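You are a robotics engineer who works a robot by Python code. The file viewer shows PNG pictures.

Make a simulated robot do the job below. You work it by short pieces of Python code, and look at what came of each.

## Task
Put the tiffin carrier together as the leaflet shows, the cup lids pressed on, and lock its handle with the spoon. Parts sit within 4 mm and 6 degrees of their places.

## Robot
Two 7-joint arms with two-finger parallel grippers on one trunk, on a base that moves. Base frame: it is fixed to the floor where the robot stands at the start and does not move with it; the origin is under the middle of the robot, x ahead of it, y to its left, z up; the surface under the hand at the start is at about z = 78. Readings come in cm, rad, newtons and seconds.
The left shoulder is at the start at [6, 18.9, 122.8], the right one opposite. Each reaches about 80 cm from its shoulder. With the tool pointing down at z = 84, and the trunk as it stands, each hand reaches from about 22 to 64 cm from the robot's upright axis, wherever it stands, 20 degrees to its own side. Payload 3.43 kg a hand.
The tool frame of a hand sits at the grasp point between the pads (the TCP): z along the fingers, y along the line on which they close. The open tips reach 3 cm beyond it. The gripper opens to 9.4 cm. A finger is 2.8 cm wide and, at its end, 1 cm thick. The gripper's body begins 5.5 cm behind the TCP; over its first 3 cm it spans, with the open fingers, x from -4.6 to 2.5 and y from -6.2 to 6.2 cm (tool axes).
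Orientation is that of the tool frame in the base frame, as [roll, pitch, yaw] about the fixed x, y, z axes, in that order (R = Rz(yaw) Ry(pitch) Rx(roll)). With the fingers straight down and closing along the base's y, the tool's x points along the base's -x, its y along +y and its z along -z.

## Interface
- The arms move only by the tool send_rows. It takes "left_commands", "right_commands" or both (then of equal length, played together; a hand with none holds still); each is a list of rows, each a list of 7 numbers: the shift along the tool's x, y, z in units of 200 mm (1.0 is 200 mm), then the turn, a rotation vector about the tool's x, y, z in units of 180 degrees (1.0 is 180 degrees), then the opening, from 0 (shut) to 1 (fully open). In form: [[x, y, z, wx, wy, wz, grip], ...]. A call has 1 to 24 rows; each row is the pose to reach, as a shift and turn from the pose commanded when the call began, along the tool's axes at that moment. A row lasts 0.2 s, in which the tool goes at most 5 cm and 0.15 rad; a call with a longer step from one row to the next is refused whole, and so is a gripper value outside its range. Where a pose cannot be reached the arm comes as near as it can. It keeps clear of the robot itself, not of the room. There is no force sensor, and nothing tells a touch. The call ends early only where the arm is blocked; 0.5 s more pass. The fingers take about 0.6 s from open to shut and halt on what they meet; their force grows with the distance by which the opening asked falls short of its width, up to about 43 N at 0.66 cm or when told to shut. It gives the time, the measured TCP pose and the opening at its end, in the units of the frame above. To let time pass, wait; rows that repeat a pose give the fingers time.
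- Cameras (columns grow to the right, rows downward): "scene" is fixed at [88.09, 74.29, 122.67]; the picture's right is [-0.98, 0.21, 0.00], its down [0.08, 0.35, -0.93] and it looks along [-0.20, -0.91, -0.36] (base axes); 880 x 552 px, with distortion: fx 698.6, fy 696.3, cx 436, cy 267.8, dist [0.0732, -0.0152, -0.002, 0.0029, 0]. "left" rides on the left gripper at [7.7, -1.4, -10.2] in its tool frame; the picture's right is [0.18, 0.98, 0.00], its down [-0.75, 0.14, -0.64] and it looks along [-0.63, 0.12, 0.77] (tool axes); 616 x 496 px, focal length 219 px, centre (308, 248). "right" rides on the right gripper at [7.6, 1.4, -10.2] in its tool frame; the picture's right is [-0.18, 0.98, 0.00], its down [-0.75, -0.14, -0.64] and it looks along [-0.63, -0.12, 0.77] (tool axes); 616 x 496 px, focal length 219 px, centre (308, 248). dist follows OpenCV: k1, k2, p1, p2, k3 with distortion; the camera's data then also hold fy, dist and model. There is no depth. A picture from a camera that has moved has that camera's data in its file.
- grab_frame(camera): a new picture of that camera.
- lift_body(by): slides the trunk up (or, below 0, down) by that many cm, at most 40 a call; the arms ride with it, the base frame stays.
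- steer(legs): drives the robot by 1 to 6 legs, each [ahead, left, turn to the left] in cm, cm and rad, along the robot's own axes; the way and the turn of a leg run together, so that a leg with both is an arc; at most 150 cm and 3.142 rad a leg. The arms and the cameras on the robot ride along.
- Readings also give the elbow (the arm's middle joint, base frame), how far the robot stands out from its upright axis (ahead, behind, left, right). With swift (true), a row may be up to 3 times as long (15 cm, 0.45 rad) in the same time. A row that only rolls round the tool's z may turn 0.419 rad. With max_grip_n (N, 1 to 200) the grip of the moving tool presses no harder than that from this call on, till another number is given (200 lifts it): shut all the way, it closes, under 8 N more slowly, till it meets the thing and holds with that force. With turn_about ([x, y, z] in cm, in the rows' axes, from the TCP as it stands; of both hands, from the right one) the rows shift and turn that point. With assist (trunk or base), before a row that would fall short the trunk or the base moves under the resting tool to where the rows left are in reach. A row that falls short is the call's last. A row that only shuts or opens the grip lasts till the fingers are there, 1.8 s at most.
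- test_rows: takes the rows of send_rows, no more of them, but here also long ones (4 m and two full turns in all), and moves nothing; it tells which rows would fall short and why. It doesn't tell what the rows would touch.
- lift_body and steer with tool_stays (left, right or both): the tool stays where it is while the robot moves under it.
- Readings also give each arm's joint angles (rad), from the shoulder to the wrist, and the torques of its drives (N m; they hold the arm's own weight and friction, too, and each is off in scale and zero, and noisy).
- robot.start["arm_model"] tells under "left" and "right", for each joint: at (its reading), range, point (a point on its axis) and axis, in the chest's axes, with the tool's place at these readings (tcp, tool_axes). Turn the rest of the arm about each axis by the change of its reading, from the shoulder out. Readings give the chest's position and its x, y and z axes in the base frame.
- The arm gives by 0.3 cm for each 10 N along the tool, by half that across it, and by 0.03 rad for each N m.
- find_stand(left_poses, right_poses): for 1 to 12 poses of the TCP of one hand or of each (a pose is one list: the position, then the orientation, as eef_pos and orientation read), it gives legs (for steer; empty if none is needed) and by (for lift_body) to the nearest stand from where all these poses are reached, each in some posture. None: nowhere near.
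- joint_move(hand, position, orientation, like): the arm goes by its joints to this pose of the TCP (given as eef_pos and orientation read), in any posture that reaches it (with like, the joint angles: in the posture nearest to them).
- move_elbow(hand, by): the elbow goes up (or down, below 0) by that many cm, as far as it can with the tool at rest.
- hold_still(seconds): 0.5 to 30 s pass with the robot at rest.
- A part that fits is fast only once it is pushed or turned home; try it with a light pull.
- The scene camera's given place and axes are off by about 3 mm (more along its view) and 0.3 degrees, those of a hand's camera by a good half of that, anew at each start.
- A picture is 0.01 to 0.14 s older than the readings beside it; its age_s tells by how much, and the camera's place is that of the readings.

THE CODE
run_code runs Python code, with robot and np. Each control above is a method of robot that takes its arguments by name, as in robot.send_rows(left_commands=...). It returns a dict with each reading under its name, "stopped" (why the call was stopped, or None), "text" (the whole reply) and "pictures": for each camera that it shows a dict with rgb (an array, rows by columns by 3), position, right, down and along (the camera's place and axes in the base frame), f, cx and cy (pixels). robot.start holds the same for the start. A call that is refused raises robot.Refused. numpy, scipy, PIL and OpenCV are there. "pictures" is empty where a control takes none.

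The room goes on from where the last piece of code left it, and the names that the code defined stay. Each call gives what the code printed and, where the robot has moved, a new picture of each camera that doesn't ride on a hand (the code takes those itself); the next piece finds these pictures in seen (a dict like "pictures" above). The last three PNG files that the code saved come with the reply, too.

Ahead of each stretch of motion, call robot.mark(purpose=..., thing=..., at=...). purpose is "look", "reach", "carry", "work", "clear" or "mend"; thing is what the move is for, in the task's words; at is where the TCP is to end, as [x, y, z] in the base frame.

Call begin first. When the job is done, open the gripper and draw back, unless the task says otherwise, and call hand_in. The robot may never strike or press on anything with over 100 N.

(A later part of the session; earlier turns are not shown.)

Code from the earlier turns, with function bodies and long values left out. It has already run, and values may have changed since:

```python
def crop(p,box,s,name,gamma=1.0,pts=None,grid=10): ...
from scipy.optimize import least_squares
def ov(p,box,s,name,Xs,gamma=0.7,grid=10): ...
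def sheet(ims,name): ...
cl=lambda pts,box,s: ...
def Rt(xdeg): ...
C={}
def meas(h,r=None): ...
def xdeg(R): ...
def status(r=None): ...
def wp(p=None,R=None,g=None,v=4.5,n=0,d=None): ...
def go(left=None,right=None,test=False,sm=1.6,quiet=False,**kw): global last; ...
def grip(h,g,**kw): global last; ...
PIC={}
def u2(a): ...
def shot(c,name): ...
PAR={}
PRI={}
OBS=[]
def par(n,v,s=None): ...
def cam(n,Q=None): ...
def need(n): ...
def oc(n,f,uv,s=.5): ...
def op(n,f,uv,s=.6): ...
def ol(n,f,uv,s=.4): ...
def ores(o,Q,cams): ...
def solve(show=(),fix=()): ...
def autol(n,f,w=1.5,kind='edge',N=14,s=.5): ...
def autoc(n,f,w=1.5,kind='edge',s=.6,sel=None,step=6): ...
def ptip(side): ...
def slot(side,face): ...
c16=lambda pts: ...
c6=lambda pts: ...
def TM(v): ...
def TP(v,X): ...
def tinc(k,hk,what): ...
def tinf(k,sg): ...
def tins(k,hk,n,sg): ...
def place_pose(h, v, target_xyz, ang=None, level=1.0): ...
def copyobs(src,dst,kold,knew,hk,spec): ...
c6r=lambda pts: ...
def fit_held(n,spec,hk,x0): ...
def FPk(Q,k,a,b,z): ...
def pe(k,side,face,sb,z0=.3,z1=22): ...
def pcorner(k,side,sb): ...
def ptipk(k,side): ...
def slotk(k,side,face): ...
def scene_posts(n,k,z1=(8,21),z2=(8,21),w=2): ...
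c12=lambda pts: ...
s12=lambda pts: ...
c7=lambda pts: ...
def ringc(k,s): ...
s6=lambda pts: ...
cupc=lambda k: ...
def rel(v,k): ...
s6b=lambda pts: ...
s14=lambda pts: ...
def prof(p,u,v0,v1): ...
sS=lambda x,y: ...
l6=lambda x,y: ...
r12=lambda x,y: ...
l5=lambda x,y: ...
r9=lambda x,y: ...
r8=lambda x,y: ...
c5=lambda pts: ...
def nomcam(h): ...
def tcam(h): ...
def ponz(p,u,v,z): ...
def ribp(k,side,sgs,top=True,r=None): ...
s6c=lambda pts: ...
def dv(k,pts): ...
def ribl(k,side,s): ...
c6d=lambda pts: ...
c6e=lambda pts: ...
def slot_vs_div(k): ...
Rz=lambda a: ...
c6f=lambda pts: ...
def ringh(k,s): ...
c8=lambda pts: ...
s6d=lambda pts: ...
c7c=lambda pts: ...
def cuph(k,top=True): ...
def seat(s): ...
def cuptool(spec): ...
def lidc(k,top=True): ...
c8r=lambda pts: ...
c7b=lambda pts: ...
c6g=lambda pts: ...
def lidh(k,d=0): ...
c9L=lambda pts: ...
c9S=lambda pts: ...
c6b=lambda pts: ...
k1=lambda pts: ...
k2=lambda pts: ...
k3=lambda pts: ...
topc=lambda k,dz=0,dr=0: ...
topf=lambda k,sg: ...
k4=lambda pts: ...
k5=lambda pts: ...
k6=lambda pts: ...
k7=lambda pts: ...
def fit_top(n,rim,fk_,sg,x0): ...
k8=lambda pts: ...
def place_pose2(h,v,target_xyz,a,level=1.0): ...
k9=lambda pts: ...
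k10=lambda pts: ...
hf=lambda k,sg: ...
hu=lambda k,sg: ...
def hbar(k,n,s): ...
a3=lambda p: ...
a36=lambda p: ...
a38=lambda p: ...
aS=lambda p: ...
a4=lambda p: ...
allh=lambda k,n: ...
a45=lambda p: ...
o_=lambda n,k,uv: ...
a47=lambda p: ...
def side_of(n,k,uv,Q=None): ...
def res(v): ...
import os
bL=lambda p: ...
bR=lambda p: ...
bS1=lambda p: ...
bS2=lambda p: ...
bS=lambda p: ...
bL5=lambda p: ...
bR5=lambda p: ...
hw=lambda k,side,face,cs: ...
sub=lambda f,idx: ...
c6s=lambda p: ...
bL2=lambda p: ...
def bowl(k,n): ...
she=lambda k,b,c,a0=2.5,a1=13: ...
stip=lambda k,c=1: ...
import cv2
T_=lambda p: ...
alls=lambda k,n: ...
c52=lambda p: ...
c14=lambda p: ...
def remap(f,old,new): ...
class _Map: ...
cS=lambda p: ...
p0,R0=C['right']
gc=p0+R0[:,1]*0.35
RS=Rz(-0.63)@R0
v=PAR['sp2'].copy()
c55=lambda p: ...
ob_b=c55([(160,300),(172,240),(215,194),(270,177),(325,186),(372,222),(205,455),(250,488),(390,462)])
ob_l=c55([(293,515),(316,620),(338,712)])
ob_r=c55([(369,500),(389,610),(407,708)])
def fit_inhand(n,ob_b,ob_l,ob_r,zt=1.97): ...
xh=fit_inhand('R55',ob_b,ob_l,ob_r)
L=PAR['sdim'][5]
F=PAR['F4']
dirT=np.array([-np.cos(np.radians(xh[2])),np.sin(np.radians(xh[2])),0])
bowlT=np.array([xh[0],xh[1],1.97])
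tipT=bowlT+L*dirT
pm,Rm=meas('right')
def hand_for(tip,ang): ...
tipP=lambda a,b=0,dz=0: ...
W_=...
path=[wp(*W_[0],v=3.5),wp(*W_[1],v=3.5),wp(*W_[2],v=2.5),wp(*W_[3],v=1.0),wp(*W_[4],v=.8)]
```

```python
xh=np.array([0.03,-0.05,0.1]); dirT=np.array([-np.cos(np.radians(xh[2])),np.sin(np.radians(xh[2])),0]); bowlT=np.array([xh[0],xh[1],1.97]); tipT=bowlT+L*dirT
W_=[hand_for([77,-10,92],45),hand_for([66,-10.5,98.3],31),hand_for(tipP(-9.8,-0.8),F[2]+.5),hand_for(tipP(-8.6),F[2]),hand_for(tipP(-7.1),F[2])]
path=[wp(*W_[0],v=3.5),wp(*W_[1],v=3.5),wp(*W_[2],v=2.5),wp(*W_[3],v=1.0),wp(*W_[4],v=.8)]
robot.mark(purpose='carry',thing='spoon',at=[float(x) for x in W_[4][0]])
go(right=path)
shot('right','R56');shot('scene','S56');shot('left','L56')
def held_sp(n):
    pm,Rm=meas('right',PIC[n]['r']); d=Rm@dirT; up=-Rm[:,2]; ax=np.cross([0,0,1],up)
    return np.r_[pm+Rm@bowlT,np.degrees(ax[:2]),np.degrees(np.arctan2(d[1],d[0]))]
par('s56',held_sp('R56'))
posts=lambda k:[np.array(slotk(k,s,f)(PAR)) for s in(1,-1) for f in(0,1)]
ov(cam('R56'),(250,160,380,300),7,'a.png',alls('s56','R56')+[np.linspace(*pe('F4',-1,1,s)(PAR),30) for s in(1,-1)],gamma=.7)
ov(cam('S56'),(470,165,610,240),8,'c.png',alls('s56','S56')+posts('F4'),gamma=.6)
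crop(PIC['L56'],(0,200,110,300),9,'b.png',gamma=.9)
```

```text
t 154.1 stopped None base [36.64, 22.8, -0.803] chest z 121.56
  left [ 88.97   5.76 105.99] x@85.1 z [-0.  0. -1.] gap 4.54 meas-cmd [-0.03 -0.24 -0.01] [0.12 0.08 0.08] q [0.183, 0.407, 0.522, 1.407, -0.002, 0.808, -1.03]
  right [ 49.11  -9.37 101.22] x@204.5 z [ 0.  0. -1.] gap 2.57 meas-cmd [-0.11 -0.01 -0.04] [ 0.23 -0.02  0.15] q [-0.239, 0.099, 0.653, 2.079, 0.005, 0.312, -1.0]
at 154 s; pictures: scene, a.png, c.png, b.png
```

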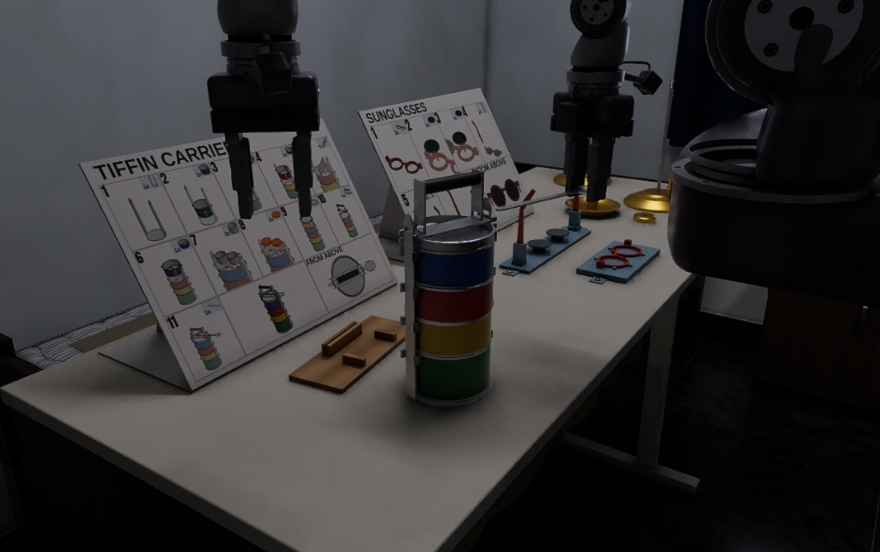

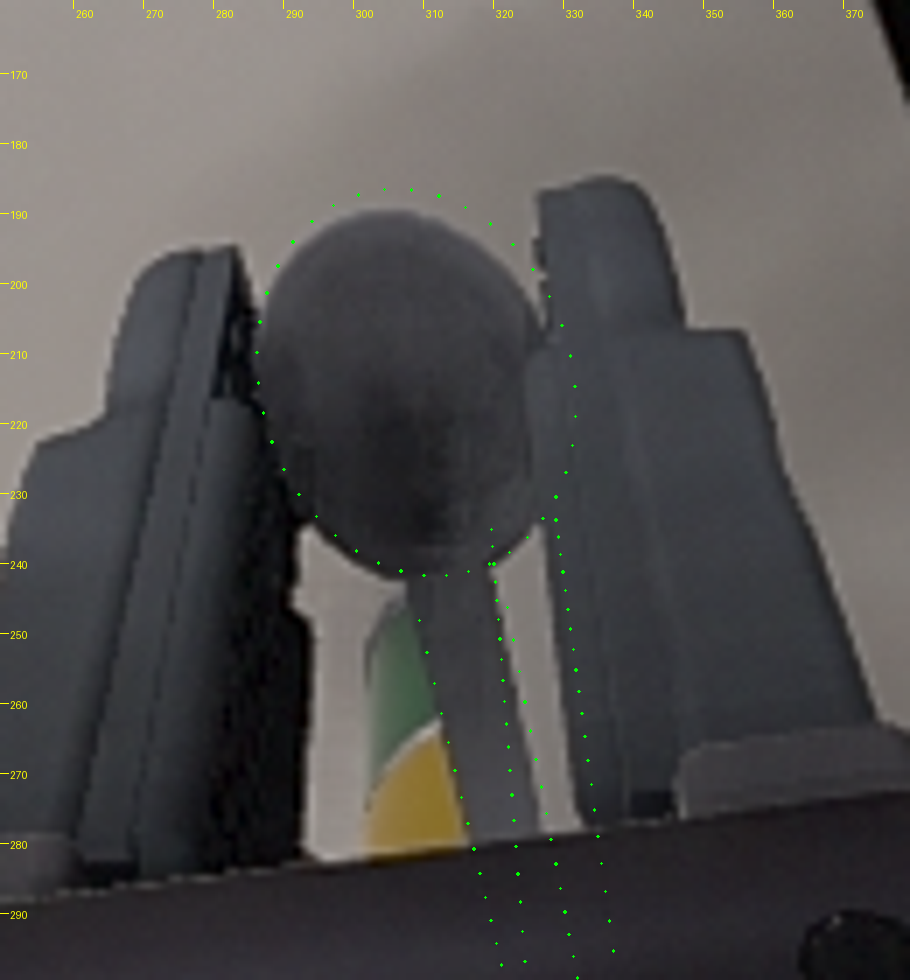

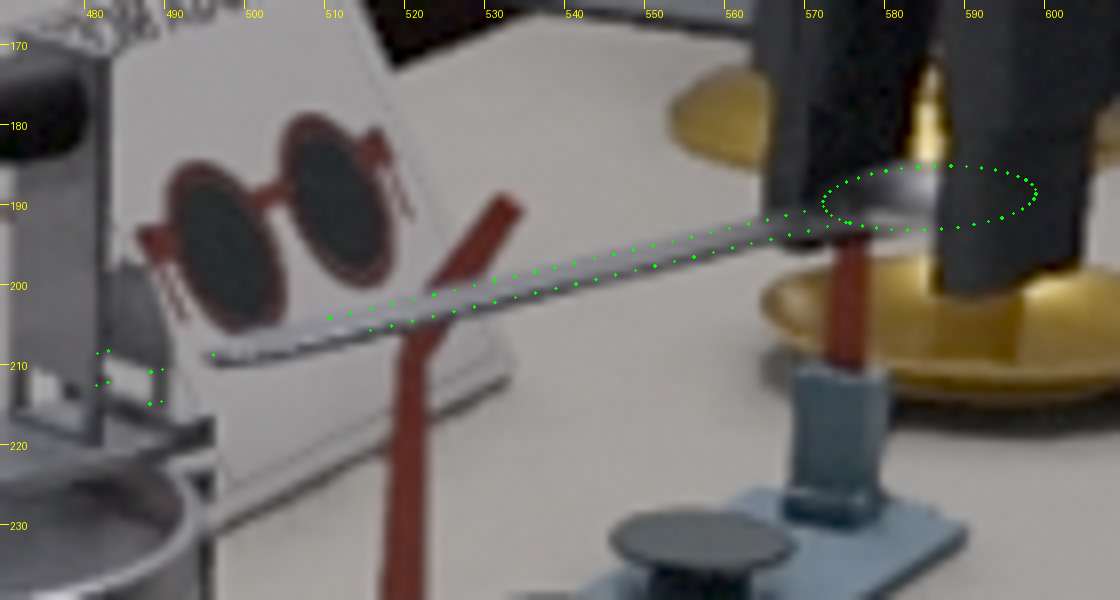

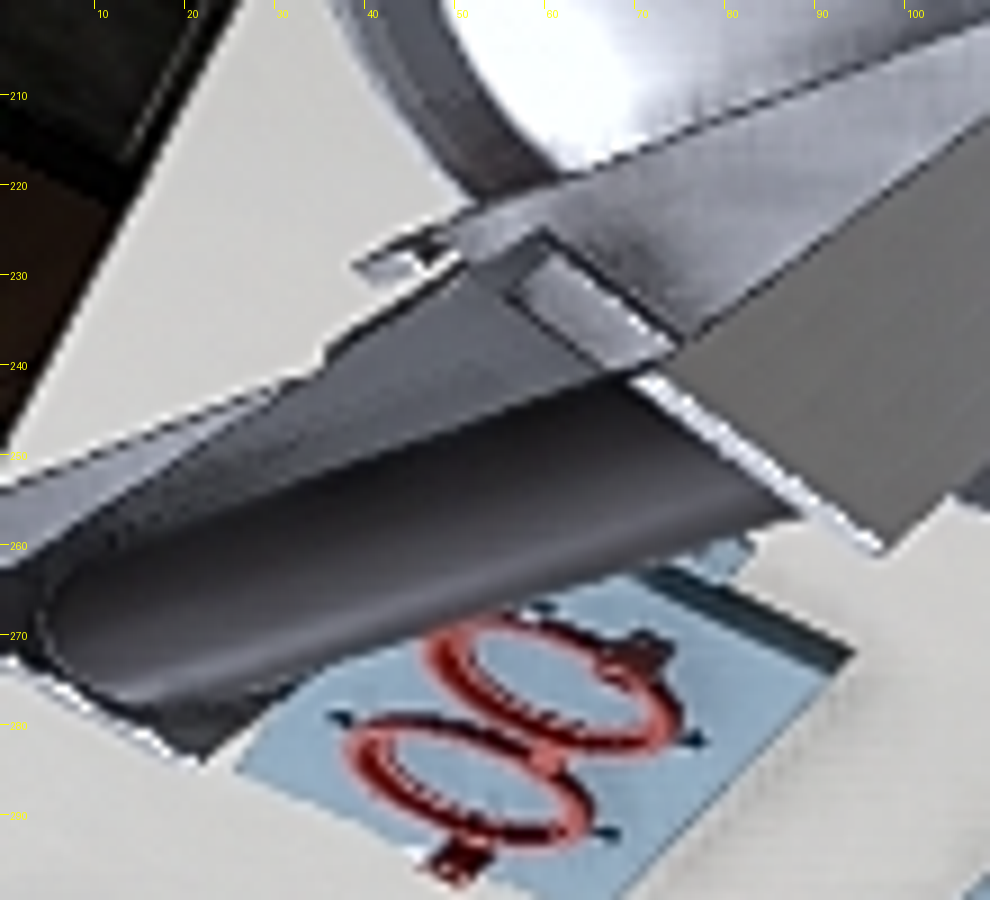

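```python
sheet([crop(PIC[n],(275,180,345,290),8,'x.png',gamma=.55) for n in('R55','R56')],'a.png'); os.remove('x.png')
crop(PIC['S56'],(476,192,546,222),17,'b.png',gamma=.7,grid=5)
crop(PIC['S56'],(540,175,610,210),17,'c.png',gamma=.55,grid=5)
```

```text
at 154 s; pictures: a.png, b.png, c.png
```

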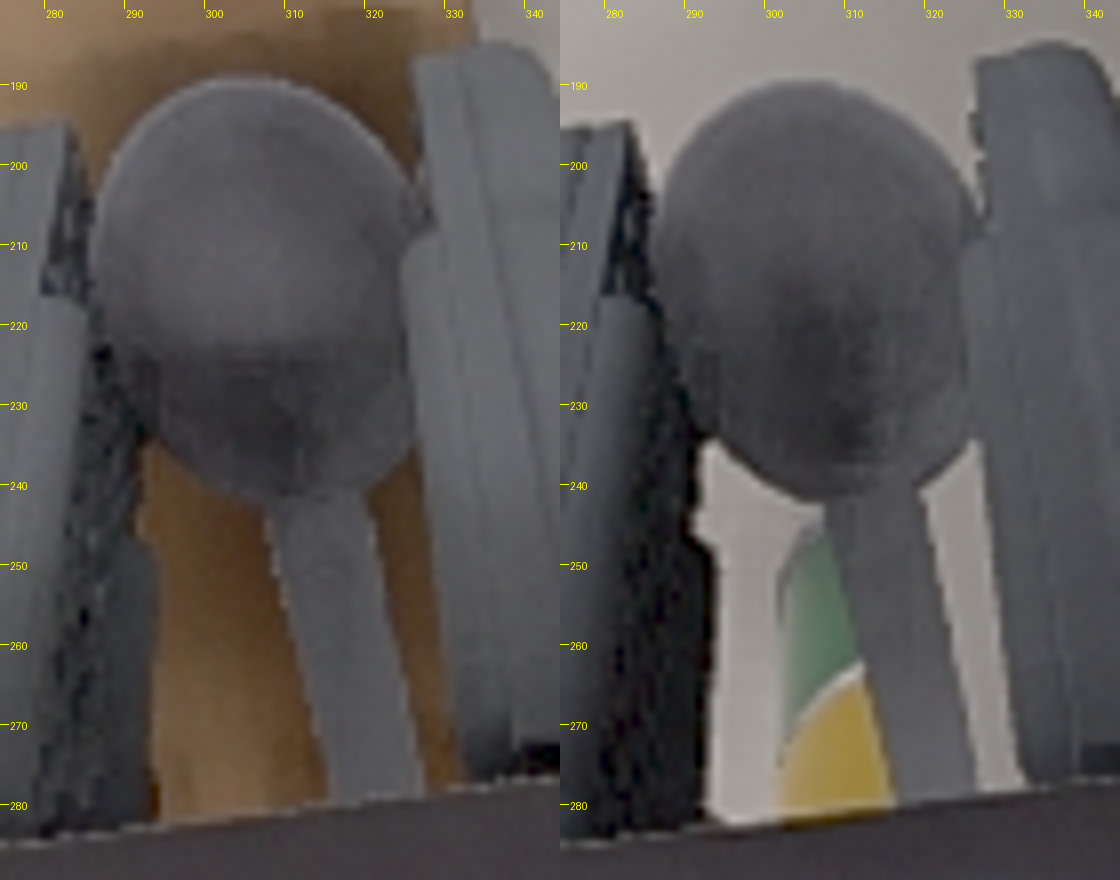

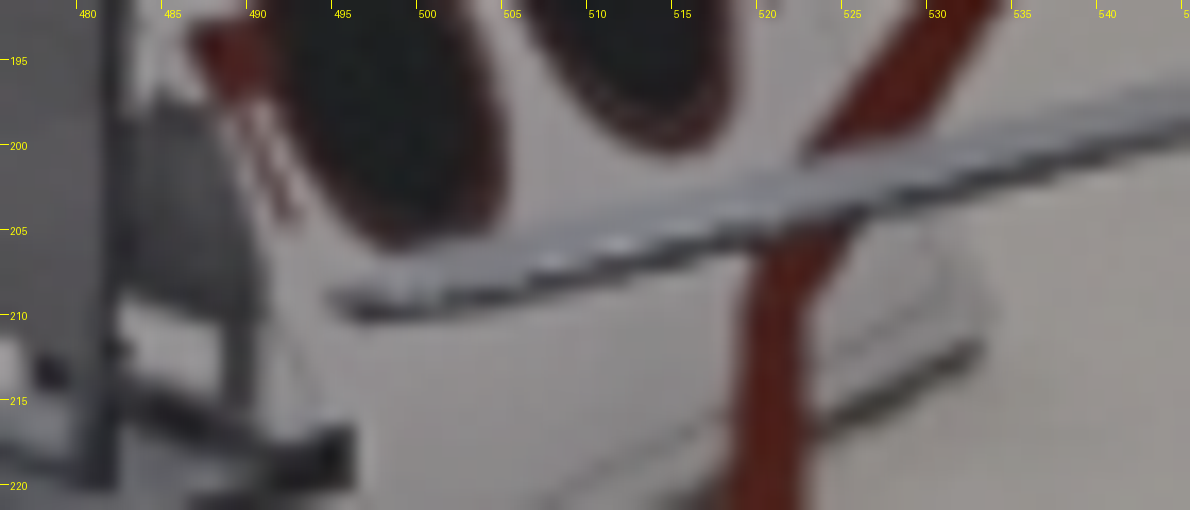

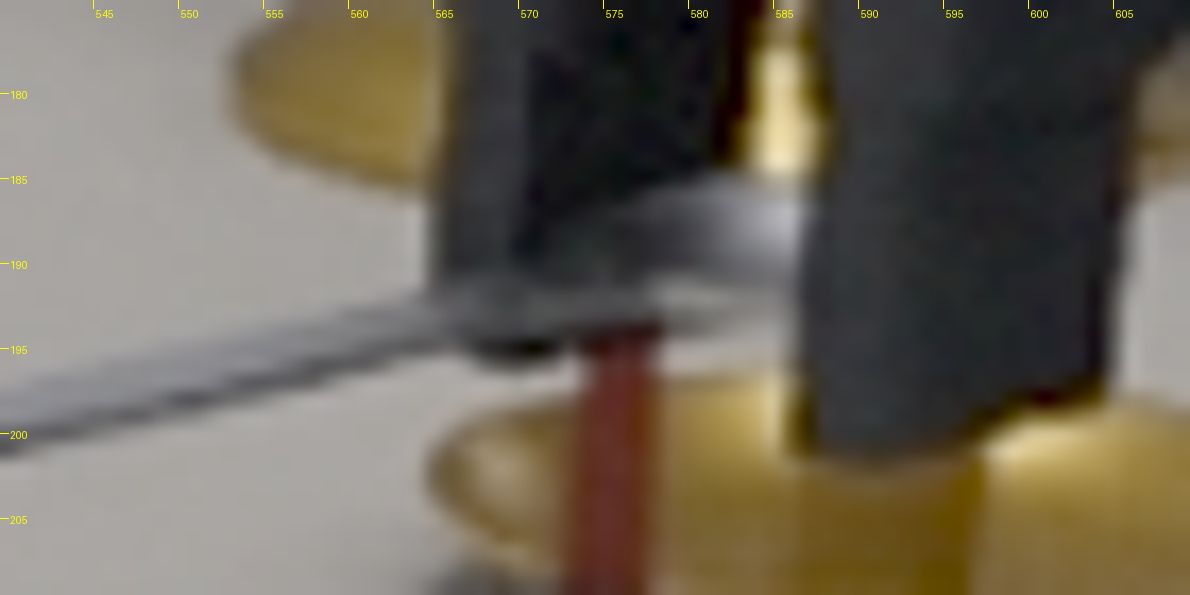

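```python
crop(PIC['L56'],(100,180,170,240),14,'a.png',gamma=0.9,grid=5)
she2=lambda k,b,c,a0,a1:she(k,b,c,a0,a1)
PRI['s56']=(PAR['s56'].copy(),np.array([.5,.5,.5,1.,1.,2.]))
n0=len(OBS)
q1=autol('S56',she2('s56',1,0,4.5,9.5),w=1.5,kind='dark',N=12,s=.3)
q2=autol('S56',she2('s56',1,0,12.0,14.3),w=1.5,kind='dark',N=7,s=.3)
q3=autol('S56',she2('s56',-1,1,4.5,9.0),w=1.2,kind='edge',N=8,s=.6)
b56=lambda p:cl(p,(476,192),17)
op('S56',stip('s56',0),b56([(338,305)]),.4)
q4=autol('L56',she2('s56',1,0,9.3,14.0),w=2.5,kind='dark',N=12,s=.4)
r56=lambda p:cl([(x-560,y) for x,y in p],(275,180),8)
oc('R56',bowl('s56','R56'),r56([(652,250),(672,175),(730,105),(805,79),(880,100),(945,160),(720,445),(770,485),(810,502),(940,477),(968,448)]),.4)
q5=autol('R56',she2('s56',-1,1,2.4,5.4),w=2.0,kind='edge',N=8,s=.4); q6=autol('R56',she2('s56',1,1,2.4,5.4),w=2.0,kind='edge',N=8,s=.4)
print([len(q) for q in(q1,q2,q3,q4,q5,q6)])
crop(PIC['S56'],(476,185,586,222),11,'b.png',gamma=.7,grid=5,pts=np.vstack([q1,q2,q3]))
sheet([crop(PIC['L56'],(0,225,60,275),10,'x.png',gamma=.9,grid=5,pts=q4),crop(PIC['R56'],(295,235,335,285),10,'x.png',gamma=.6,grid=5,pts=np.vstack([q5,q6]))],'c.png'); os.remove('x.png')
```

```text
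[12, 7, 7, 8, 8, 8]
at 154 s; pictures: a.png, b.png, c.png
```

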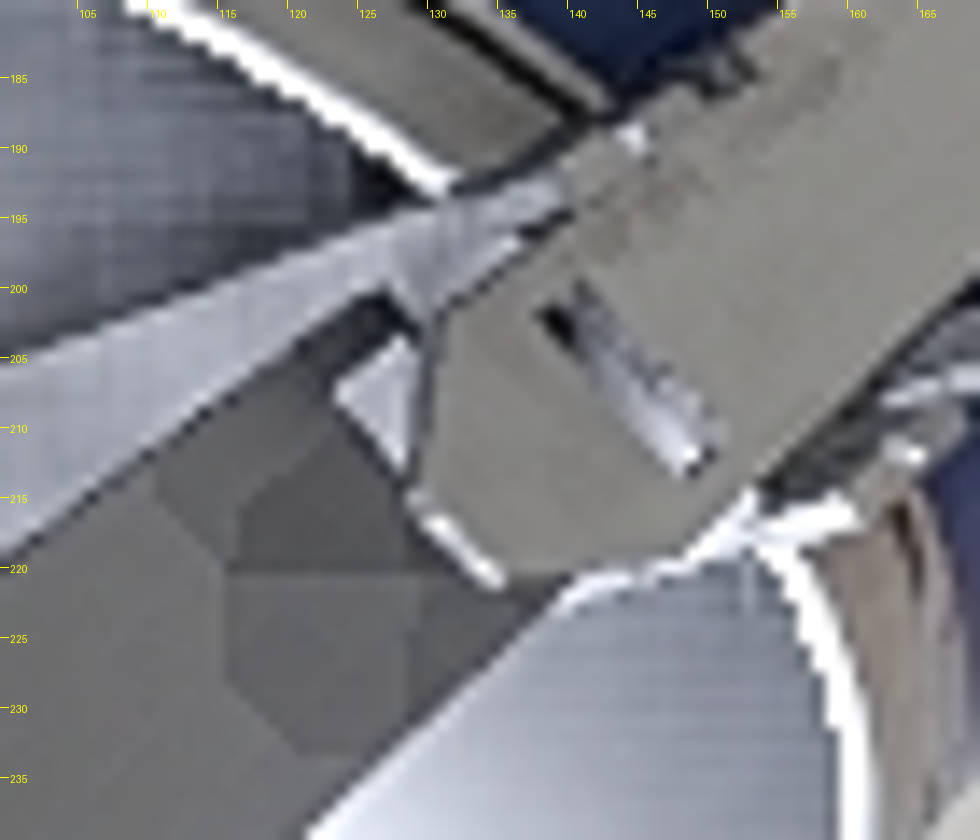

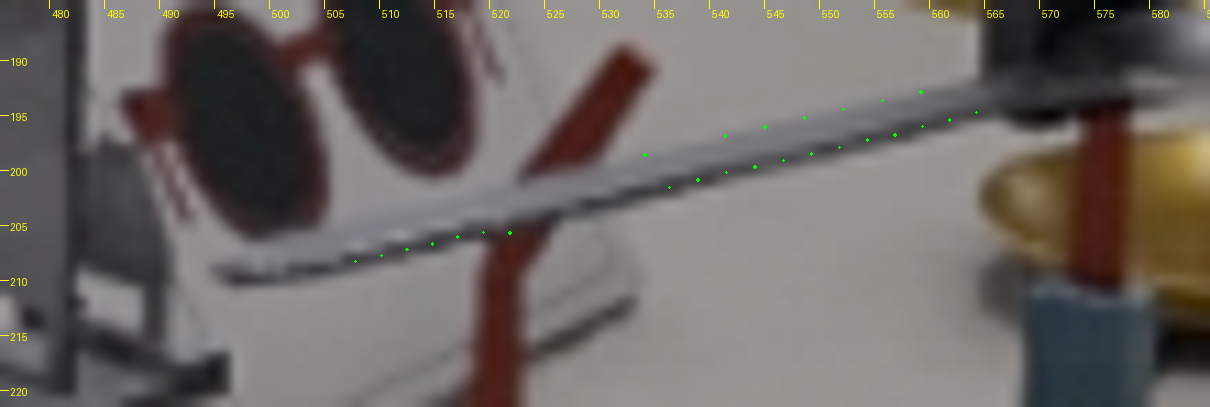

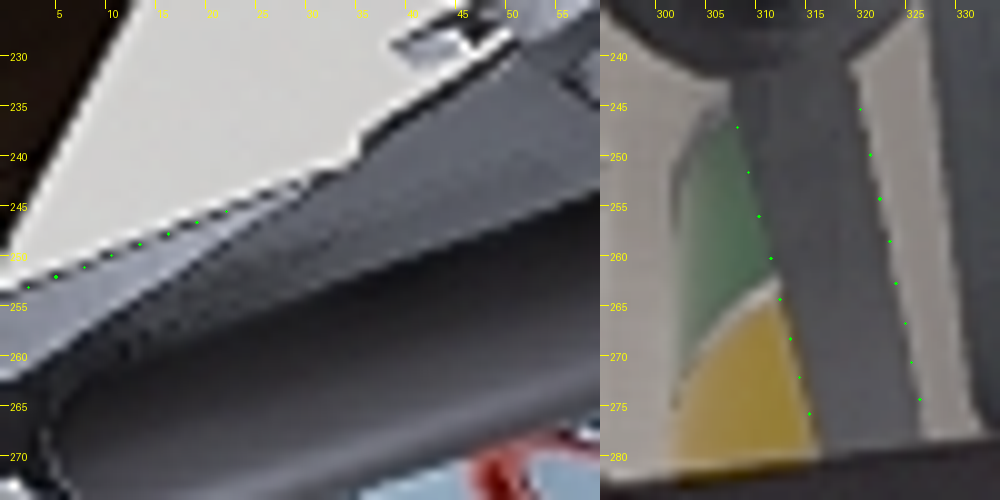

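```python
b14=lambda p:cl(p,(100,180),14); b9=lambda p:cl(p,(0,200),9); s8=lambda p:cl(p,(385,150),8)
par('hF',[70.04,0.05,98.45,0,0,24.4])
op('L56',slotk('F4',1,1),b14([(695,482),(537,312),(577,280),(728,447)]),.6)
op('L56',sub(pcorner('F4',1,1),[0]),b14([(418,497)]),.6); op('L56',sub(pcorner('F4',1,-1),[0]),b14([(503,577)]),.6)
op('L56',hw('hF',1,1,[(1,1)]),b14([(328,397)]),.6)
op('L56',hu('hF',[(1,1),(1,-1)]),b9([(628,380),(880,553)]),.6); op('L56',hu('hF',[(-1,-1)]),b9([(190,762)]),.8)
op('L56',hw('hF',-1,-1,[(1,1),(1,-1)]),b9([(508,297),(553,255)]),.8)
op('L56',hf('hF',[(-1,1)]),b9([(362,273)]),1.0)
oc('L56',topc('tF'),b9([(338,10),(400,120),(460,190)])+b14([(170,10),(300,100),(420,175),(830,590),(880,700),(888,790)]),.7)
op('S52',hu('hF',[(1,-1),(1,1),(-1,-1),(-1,1)]),s8([(236,231),(321,260),(696,150),(788,175)]),.6)
op('S52',hf('hF',[(1,-1),(-1,1)]),s8([(108,640),(890,537)]),.7)
op('S52',hw('hF',-1,-1,[(-1,1)]),s8([(700,483)]),.6)
op('S56',sub(slotk('F4',-1,0),[1]),b56([(220,322)]),.4)
solve(show=['s56','hF','F4','sdim','post','nL56','nR56'])
def ab(X,k='F4'):
    f=PAR[k]; X=np.atleast_2d(X); d=X[:,:2]-f[:2]; return np.c_[d@u2(f[2])[:2],d@u2(f[2]+90)[:2],X[:,2]-PAR['zt'][0]-PAR['post'][6]].round(3)
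def sp_rep(k): print('bowl',ab(PAR[k][:3]),'tip',ab(stip(k,0)(PAR)),'yaw',round(PAR[k][5]-PAR['F4'][2],2))
sp_rep('s56'); print('handle',rel(PAR['hF'],'F4'),'window z',PAR['hF'][2]+PAR['hwin'][1:]-PAR['zt'][0]-PAR['post'][6])
for o in OBS[n0:]:
    print(o[0],o[1],(ores(o,PAR,{o[0]:cam(o[0])})*o[4]).round(1))
```

```text
s56 [49.28 -9.45 99.3   0.15  0.21 24.91] +- [0.08 0.07 0.12 0.75 0.39 0.22]
hF [70.03 -0.   98.53  0.15 -0.37 24.38] +- [0.05 0.07 0.14 0.41 0.25 0.29]
F4 [70.04  0.06 24.55] +- [0.03 0.04 0.17]
sdim [ 2.02  1.41  0.36  0.45  0.09 15.76  0.  ] +- [0.02 0.01 0.06 0.01 0.02 0.07 0.03]
post [ 5.49  0.23  0.87 23.18 22.07  0.34 21.4   0.61  0.24] +- [0.01 0.01 0.01 0.04 0.05 0.02 0.04 0.01 0.01]
nL56 [-0.06  0.02 -0.03  0.04  0.04 -0.03] +- [0.06 0.05 0.06 0.1  0.09 0.09]
nR56 [-0.01  0.04 -0.16  0.02 -0.    0.01] +- [0.06 0.06 0.1  0.1  0.09 0.1 ]
  bad 18 R0 c [ 0.4 -2.5 -3.3 -2.2 -0.5]
  bad 59 L5 p [-2.6  0.5 -2.5  0.4]
  bad 85 S8 l [ 0.  -0.2 -0.2  1.1 -0.4 -0.5 -0.  -0.3 -0.3 -1.8]
  bad 98 R8 c [ 2.2 -0.3 -1.1 -0.9 -0.4  1.   1.2  0.3 -0.1  0.1  0.3  0.3  2.7]
  bad 123 R12 c [-3.2  0.   0.7  0.4 -0.2  0.3  0.6  0.8]
  bad 219 L20 p [2.9 2.7 3.  3.4]
  bad 298 R38 c [-0.1  0.  -0.3  0.4  0.3 -0.1 -0.2 -0.   0.1 -0.4 -0.4 -3. ]
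bowl [[-22.83  -0.02   0.02]] tip [[-7.07  0.08 -0.02]] yaw 0.36
handle along -0.03 across -0.05 z 98.53 tilt 0.2 -0.4 ang -0.2 window z [ 0.3  -0.47]
S56 l [-0.2 -0.1 -0.1  0.1 -0.   0.   0.   0.  -0.  -0.1 -0.1  0. ]
S56 l [ 0.7  0.1 -0.   0.   0.   0.  -0. ]
S56 l [ 0.   0.  -0.  -0.  -0.1 -0.1 -0.1]
S56 p [-0.   0.4]
L56 l [ 0.   0.  -0.1  0.   0.  -0.   0.1  0. ]
R56 c [ 0.1  0.3  0.2 -0.3 -0.   0.6  0.1  0.1  0.1  0.2  0.2]
R56 l [ 0.  -0.  -0.1  0.1 -0.1 -0.  -0.   0. ]
R56 l [-0.1 -0.   0.   0.2 -0.1  0.1 -0.1 -0. ]
L56 p [-0.3  0.2 -0.1  0.5  0.4  0.1  0.4 -0.1]
L56 p [-0.4 -0.6]
L56 p [0.4 0.6]
L56 p [-0.2 -0.4]
L56 p [ 0.9 -0.3 -0.7  0.6]
L56 p [-0.3  0.9]
L56 p [-1.4 -0.1  0.8 -0.2]
L56 p [0.5 0.2]
L56 c [-0.8 -0.3  0.1  0.2  1.2  0.9 -1.3 -1.9 -1.4]
S52 p [-0.1 -0.1 -0.2 -0.2  0.4  0.2 -0.   0.2]
S52 p [ 0.5  0.4 -0.2 -0.2]
S52 p [-0.5  0.3]
S56 p [-0.1  0.5]
at 154 s; pictures: none, as the robot has not moved
```

```python
F=PAR['F4']; ua=u2(F[2]); ub=u2(F[2]+90)
p0,R0=C['right']; R1=Rz(-0.2)@R0; p1=p0+1.95*ua
robot.mark(purpose='work',thing='spoon',at=[float(x) for x in p0+14.2*ua])
go(right=[wp(p0+0.9*ua,R1,v=.45),wp(p1,R1,v=.35)],sm=0.5)
shot('right','R57');shot('scene','S57');shot('left','L57')
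sheet([crop(PIC[n],(465,190,510,235),13,'x.png',gamma=.65,grid=5) for n in('S56','S57')],'a.png')
sheet([crop(PIC[n],(0,195,75,275),8,'x.png',gamma=.9,grid=5) for n in('L56','L57')],'b.png')
d=np.abs(PIC['S57']['rgb'].astype(float)-PIC['S56']['rgb'].astype(float)).mean(2); crop(np.repeat(np.clip(d*6,0,255)[...,None],3,2).astype(np.uint8),(380,150,620,420),4,'c.png',grid=20); os.remove('x.png')
```

```text
t 155.8 stopped None base [36.64, 22.8, -0.803] chest z 121.56
  left [ 88.98   5.87 106.  ] x@85.1 z [-0.  0. -1.] gap 4.54 meas-cmd [-0.02 -0.13  0.  ] [0.12 0.08 0.08] q [0.183, 0.407, 0.522, 1.407, -0.002, 0.808, -1.031]
  right [ 50.86  -8.46 101.24] x@204.0 z [-0.  0. -1.] gap 2.57 meas-cmd [-0.13  0.09 -0.02] [ 0.14  0.06 -0.11] q [-0.3, 0.126, 0.642, 2.044, 0.003, 0.328, -0.932]
at 156 s; pictures: scene, a.png, b.png, c.png
```

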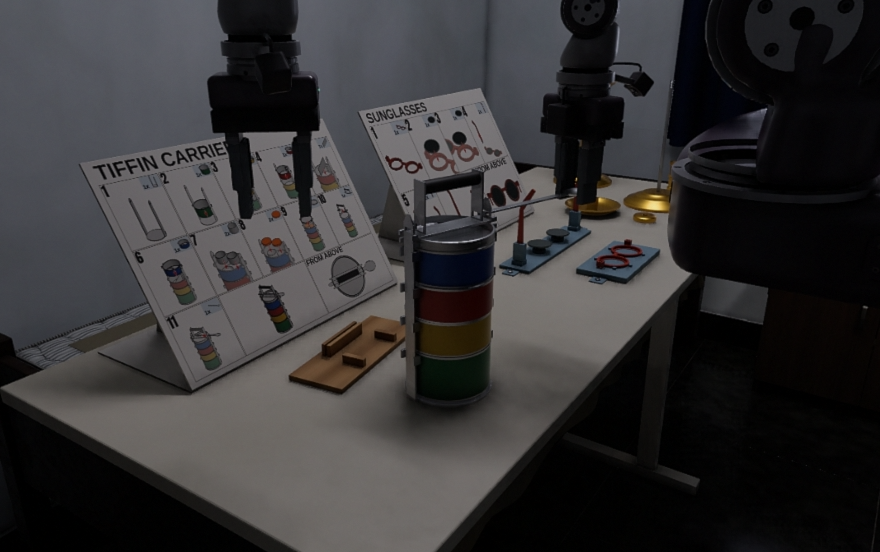

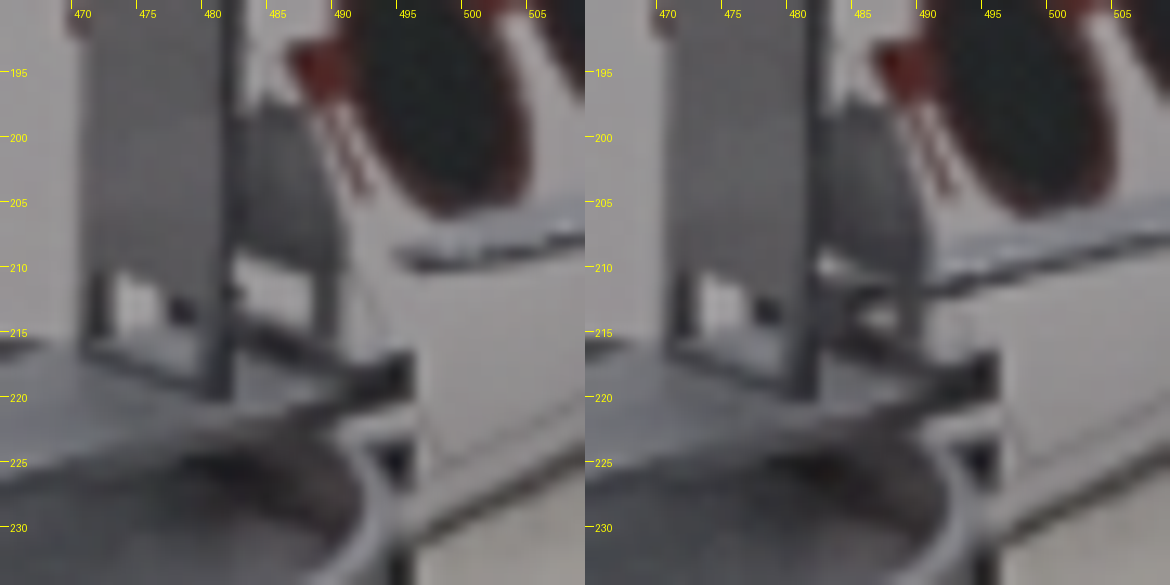

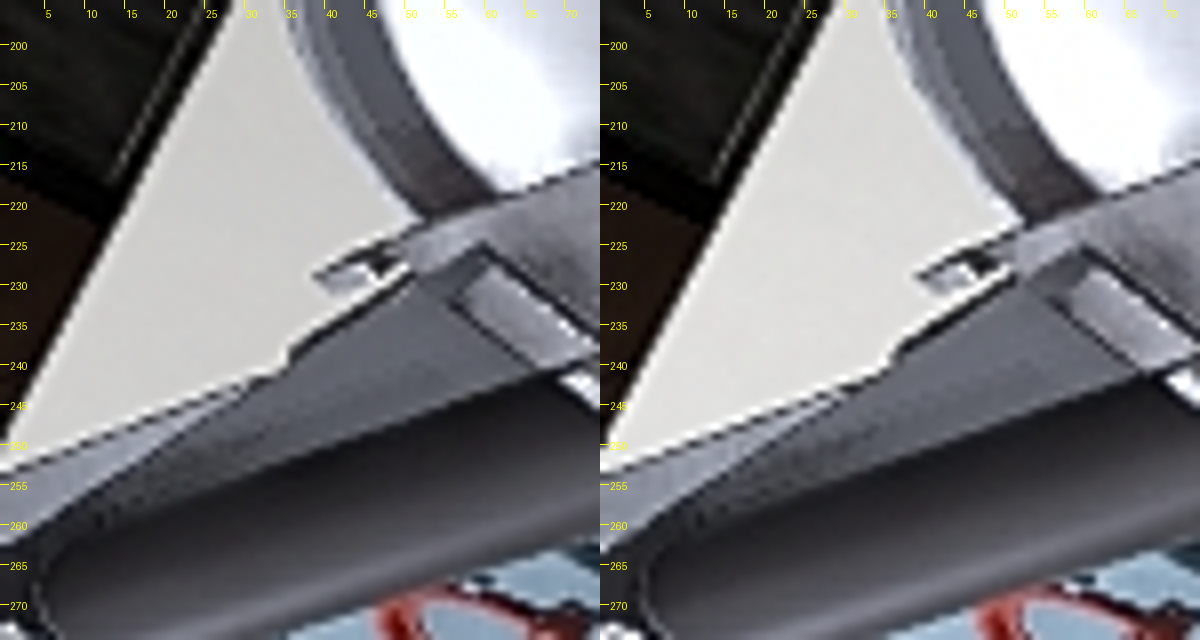

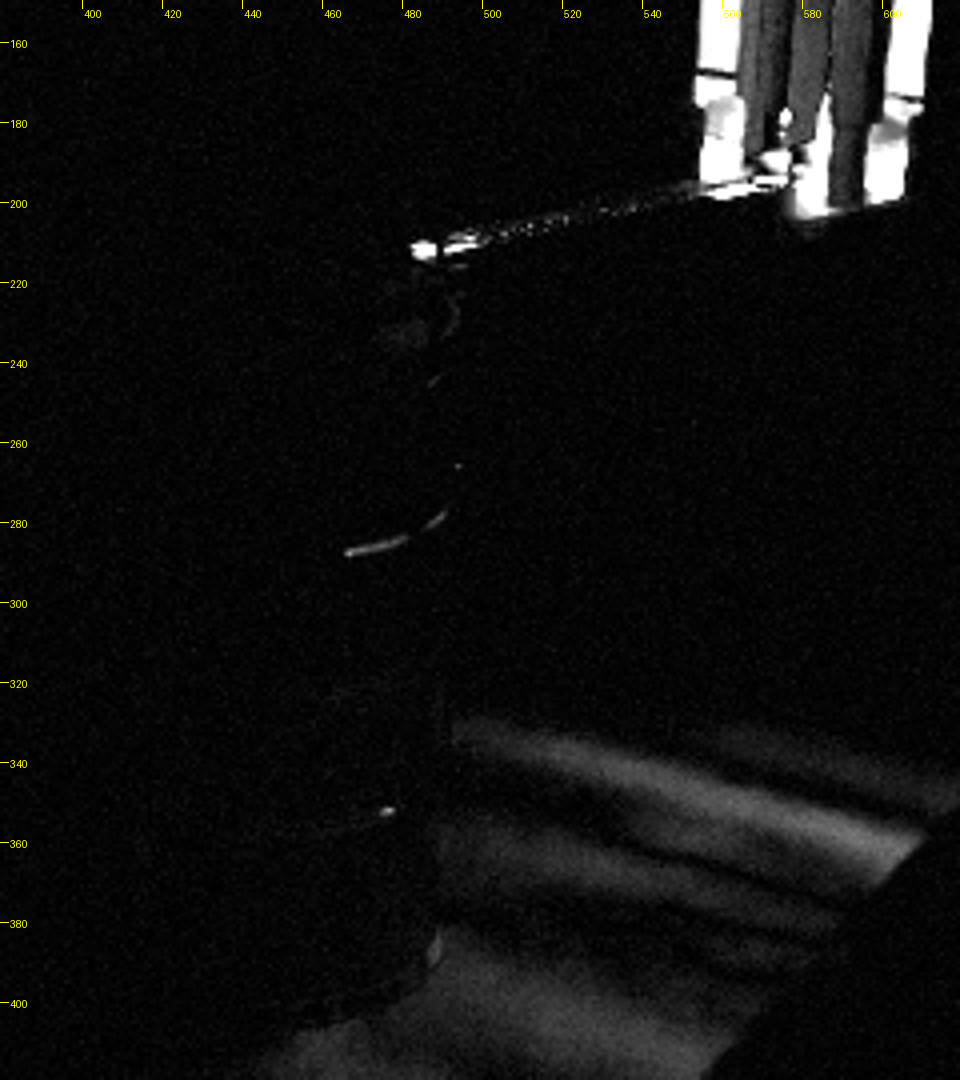

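```python
p2=p0+10.0*ua
robot.mark(purpose='work',thing='spoon',at=[float(x) for x in p0+14.2*ua])
go(right=[wp(p0+3.4*ua,R1,v=.5),wp(p2,R1,v=.9)],sm=0.8)
shot('right','R58');shot('scene','S58');shot('left','L58')
crop(PIC['S58'],(395,185,545,245),8,'a.png',gamma=.65,grid=10)
crop(PIC['L58'],(0,170,170,280),7,'b.png',gamma=.9,grid=10)
d=np.abs(PIC['S58']['rgb'].astype(float)-PIC['S56']['rgb'].astype(float)).mean(2); crop(np.repeat(np.clip(d*6,0,255)[...,None],3,2).astype(np.uint8),(380,150,620,420),4,'c.png',grid=20)
```

```text
t 158.2 stopped None base [36.64, 22.8, -0.803] chest z 121.56
  left [ 89.03   5.89 105.98] x@85.1 z [-0.  0. -1.] gap 4.54 meas-cmd [ 0.03 -0.11 -0.02] [0.12 0.08 0.08] q [0.183, 0.407, 0.522, 1.408, -0.002, 0.806, -1.03]
  right [ 58.17  -5.14 101.28] x@204.0 z [-0.  0. -1.] gap 2.57 meas-cmd [-0.14  0.06  0.02] [ 0.03  0.01 -0.11] q [-0.501, 0.264, 0.578, 1.861, 0.0, 0.44, -0.73]
at 158 s; pictures: scene, a.png, b.png, c.png
```

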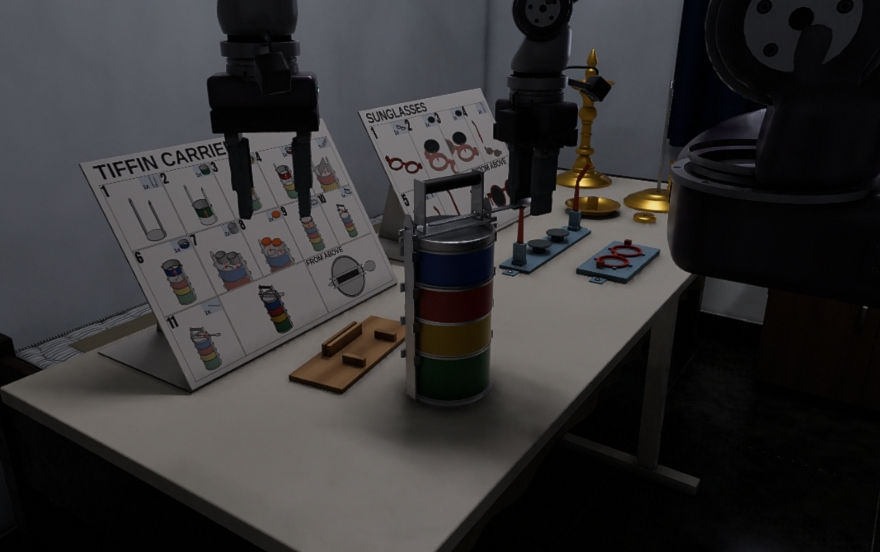

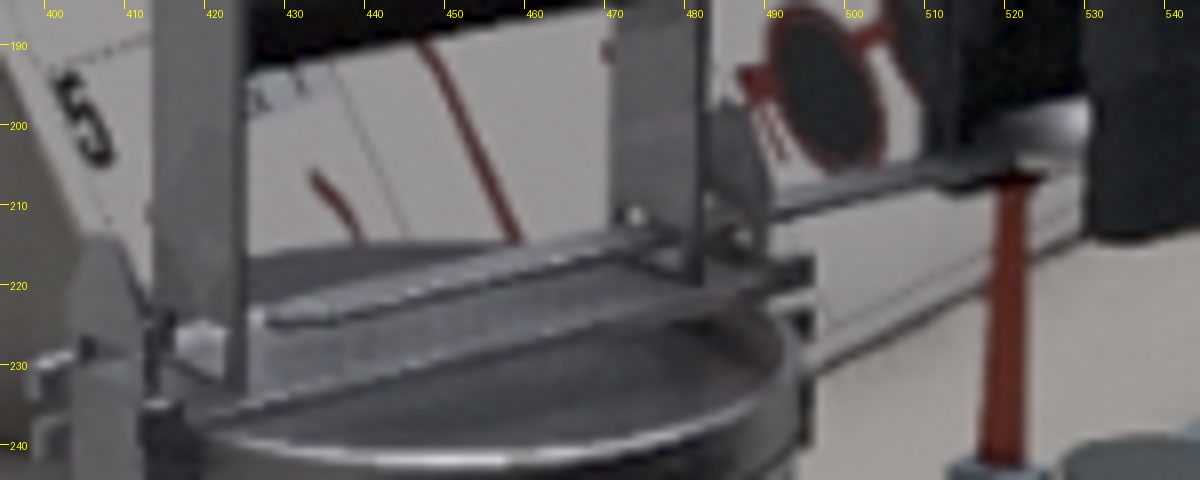

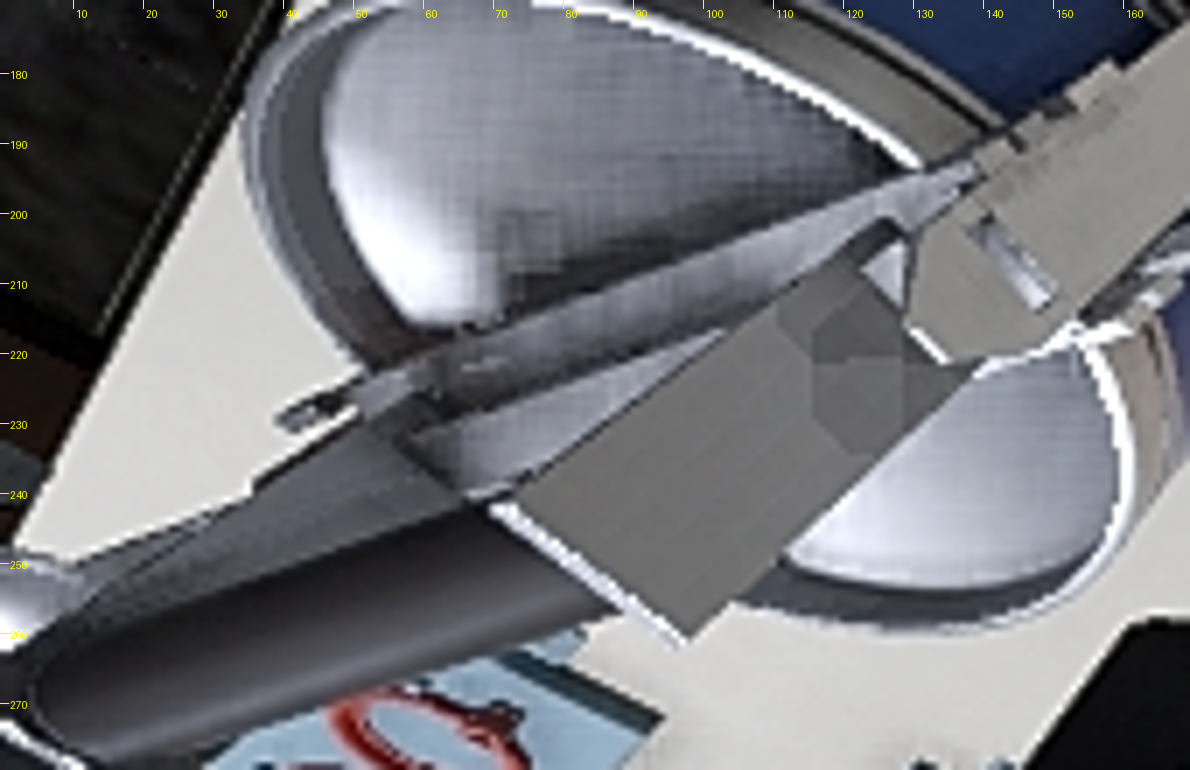

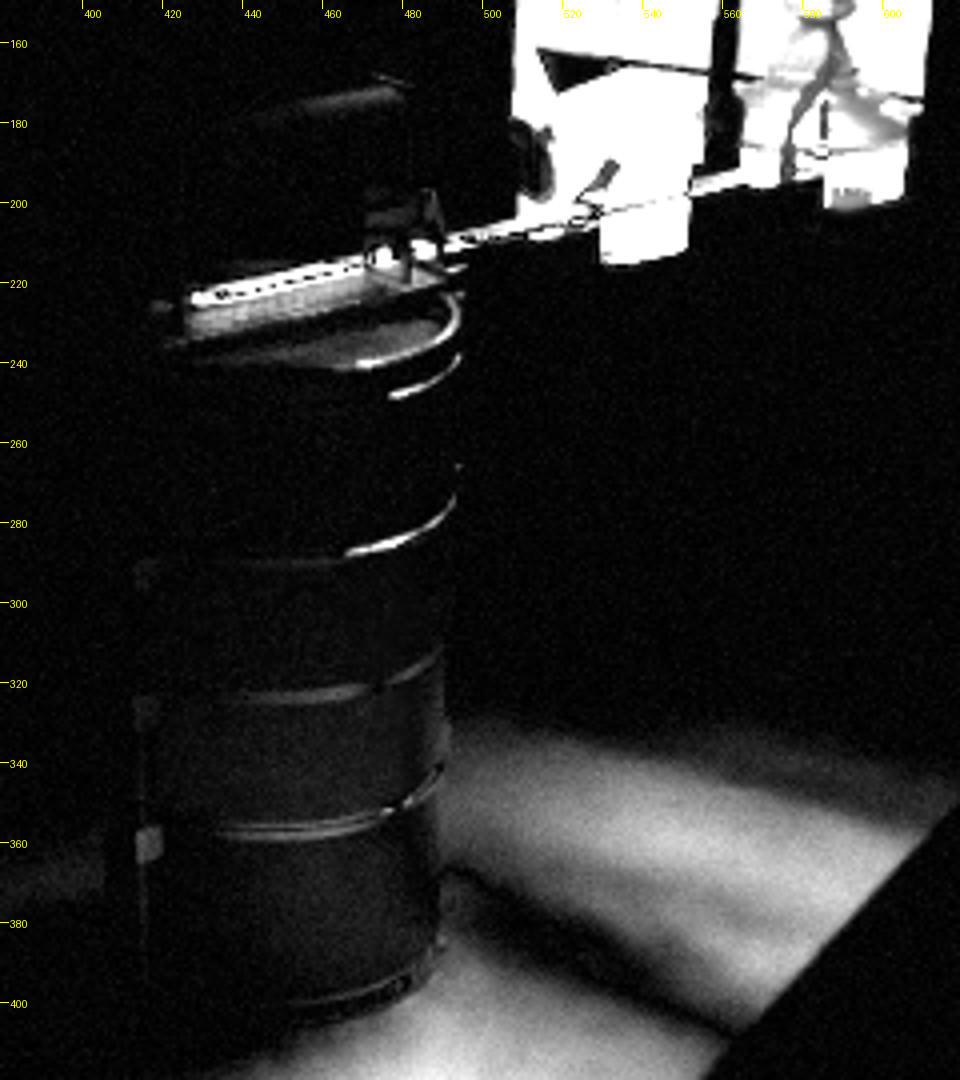

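```python
v=PAR['s56'].copy(); v[:3]+=10*ua; v[5]-=0.4; par('s58',v,[.5,.5,.5,1,1,2]); n0=len(OBS)
q1=autol('S58',she2('s58',1,0,10.3,14.3),w=1.5,kind='dark',N=12,s=.3)
q2=autol('S58',she2('s58',1,0,3.9,6.0),w=1.5,kind='dark',N=7,s=.3)
q3=autol('S58',she2('s58',-1,1,11.0,14.3),w=1.2,kind='edge',N=8,s=.6)
op('S58',stip('s58',0),cl([(272,322)],(395,185),8),.5)
q4=autol('L58',she2('s58',1,0,9.3,13.0),w=2.5,kind='dark',N=10,s=.4)
q4b=autol('L58',she2('s58',1,0,2.4,3.8),w=2.0,kind='dark',N=5,s=.4)
oc('R58',bowl('s58','R58'),r56([(652,250),(672,175),(730,105),(805,79),(880,100),(945,160),(720,445),(770,485),(810,502),(940,477),(968,448)]),.4)
ol('R58',she2('s58',-1,1,2.4,5.4),q5,.4); ol('R58',she2('s58',1,1,2.4,5.4),q6,.4)
print([len(q) for q in(q1,q2,q3,q4,q4b)])
# the left camera stands still: find its small shift against L56 and reuse the ties
def shift(a,b,box):
    A=PIC[a]['rgb'][box[1]:box[3],box[0]:box[2]].astype(np.float32).mean(2); B=PIC[b]['rgb'][box[1]:box[3],box[0]:box[2]].astype(np.float32).mean(2)
    w=np.eye(2,3,dtype=np.float32); _,w=cv2.findTransformECC(A,B,w,cv2.MOTION_TRANSLATION,(3,100,1e-6),None,1); return w[:,2]
sh=shift('L56','L58',(110,195,165,240)); print('shift',sh,shift('L56','L58',(25,260,100,300)),shift('S56','S58',(398,165,428,260)))
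for o in list(OBS[:n0]):
    if o[0]=='L56' and o[1]!='l': need('L58'); OBS.append(('L58',o[1],o[2],o[3]+sh,o[4]))
solve(show=['s58','F4','nL58','nR58']); sp_rep('s58')
X=TP(PAR['s58'],[[x,0,0] for x in(7.2,8.7,15.76,17.0,18.45)]); print(ab(X))
ov(cam('S58'),(398,205,468,240),16,'a.png',[np.linspace(*she2('s58',1,0,8,20)(PAR),40),np.linspace(*she2('s58',-1,1,8,20)(PAR),40),stip('s58',0)(PAR),np.array(slotk('F4',1,1)(PAR))],gamma=.65,grid=5)
ov(cam('L58'),(50,185,160,245),10,'b.png',[np.linspace(*she2('s58',1,0,8,20)(PAR),40),np.linspace(*she2('s58',-1,1,8,20)(PAR),40),np.array(slotk('F4',1,1)(PAR))],gamma=.9,grid=5)
crop(PIC['R58'],(250,160,380,300),7,'c.png',gamma=.6)
```

```text
[12, 7, 8, 10, 5]
shift [-0.24  0.25] [-0.01  0.04] [0.02 0.  ]
s58 [58.42 -5.17 99.34 -0.25  0.05 25.03] +- [0.07 0.06 0.11 0.76 0.36 0.16]
F4 [70.04  0.06 24.6 ] +- [0.03 0.04 0.17]
nL58 [-0.06  0.02 -0.02  0.03  0.06 -0.06] +- [0.06 0.05 0.06 0.09 0.09 0.09]
nR58 [ 0.01  0.02 -0.08  0.   -0.04  0.05] +- [0.05 0.06 0.08 0.1  0.1  0.1 ]
  bad 18 R0 c [ 0.4 -2.5 -3.3 -2.2 -0.5]
  bad 59 L5 p [-2.7  0.5 -2.6  0.4]
  bad 85 S8 l [ 0.  -0.2 -0.2  1.1 -0.4 -0.5 -0.  -0.3 -0.3 -1.8]
  bad 98 R8 c [ 2.2 -0.3 -1.1 -0.9 -0.4  1.   1.2  0.3 -0.1  0.1  0.3  0.3  2.6]
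  bad 123 R12 c [-3.2  0.   0.7  0.4 -0.2  0.3  0.6  0.8]
  bad 219 L20 p [3.  2.7 3.2 3.5]
  bad 298 R38 c [-0.1  0.  -0.3  0.4  0.3 -0.1 -0.3 -0.   0.1 -0.4 -0.4 -3. ]
bowl [[-12.74   0.09   0.07]] tip [[3.02 0.2  0.03]] yaw 0.42
[[-5.54  0.14  0.05]
 [-4.04  0.15  0.05]
 [ 3.02  0.2   0.03]
 [ 4.26  0.21  0.03]
 [ 5.71  0.22  0.02]]
at 158 s; pictures: a.png, b.png, c.png
```

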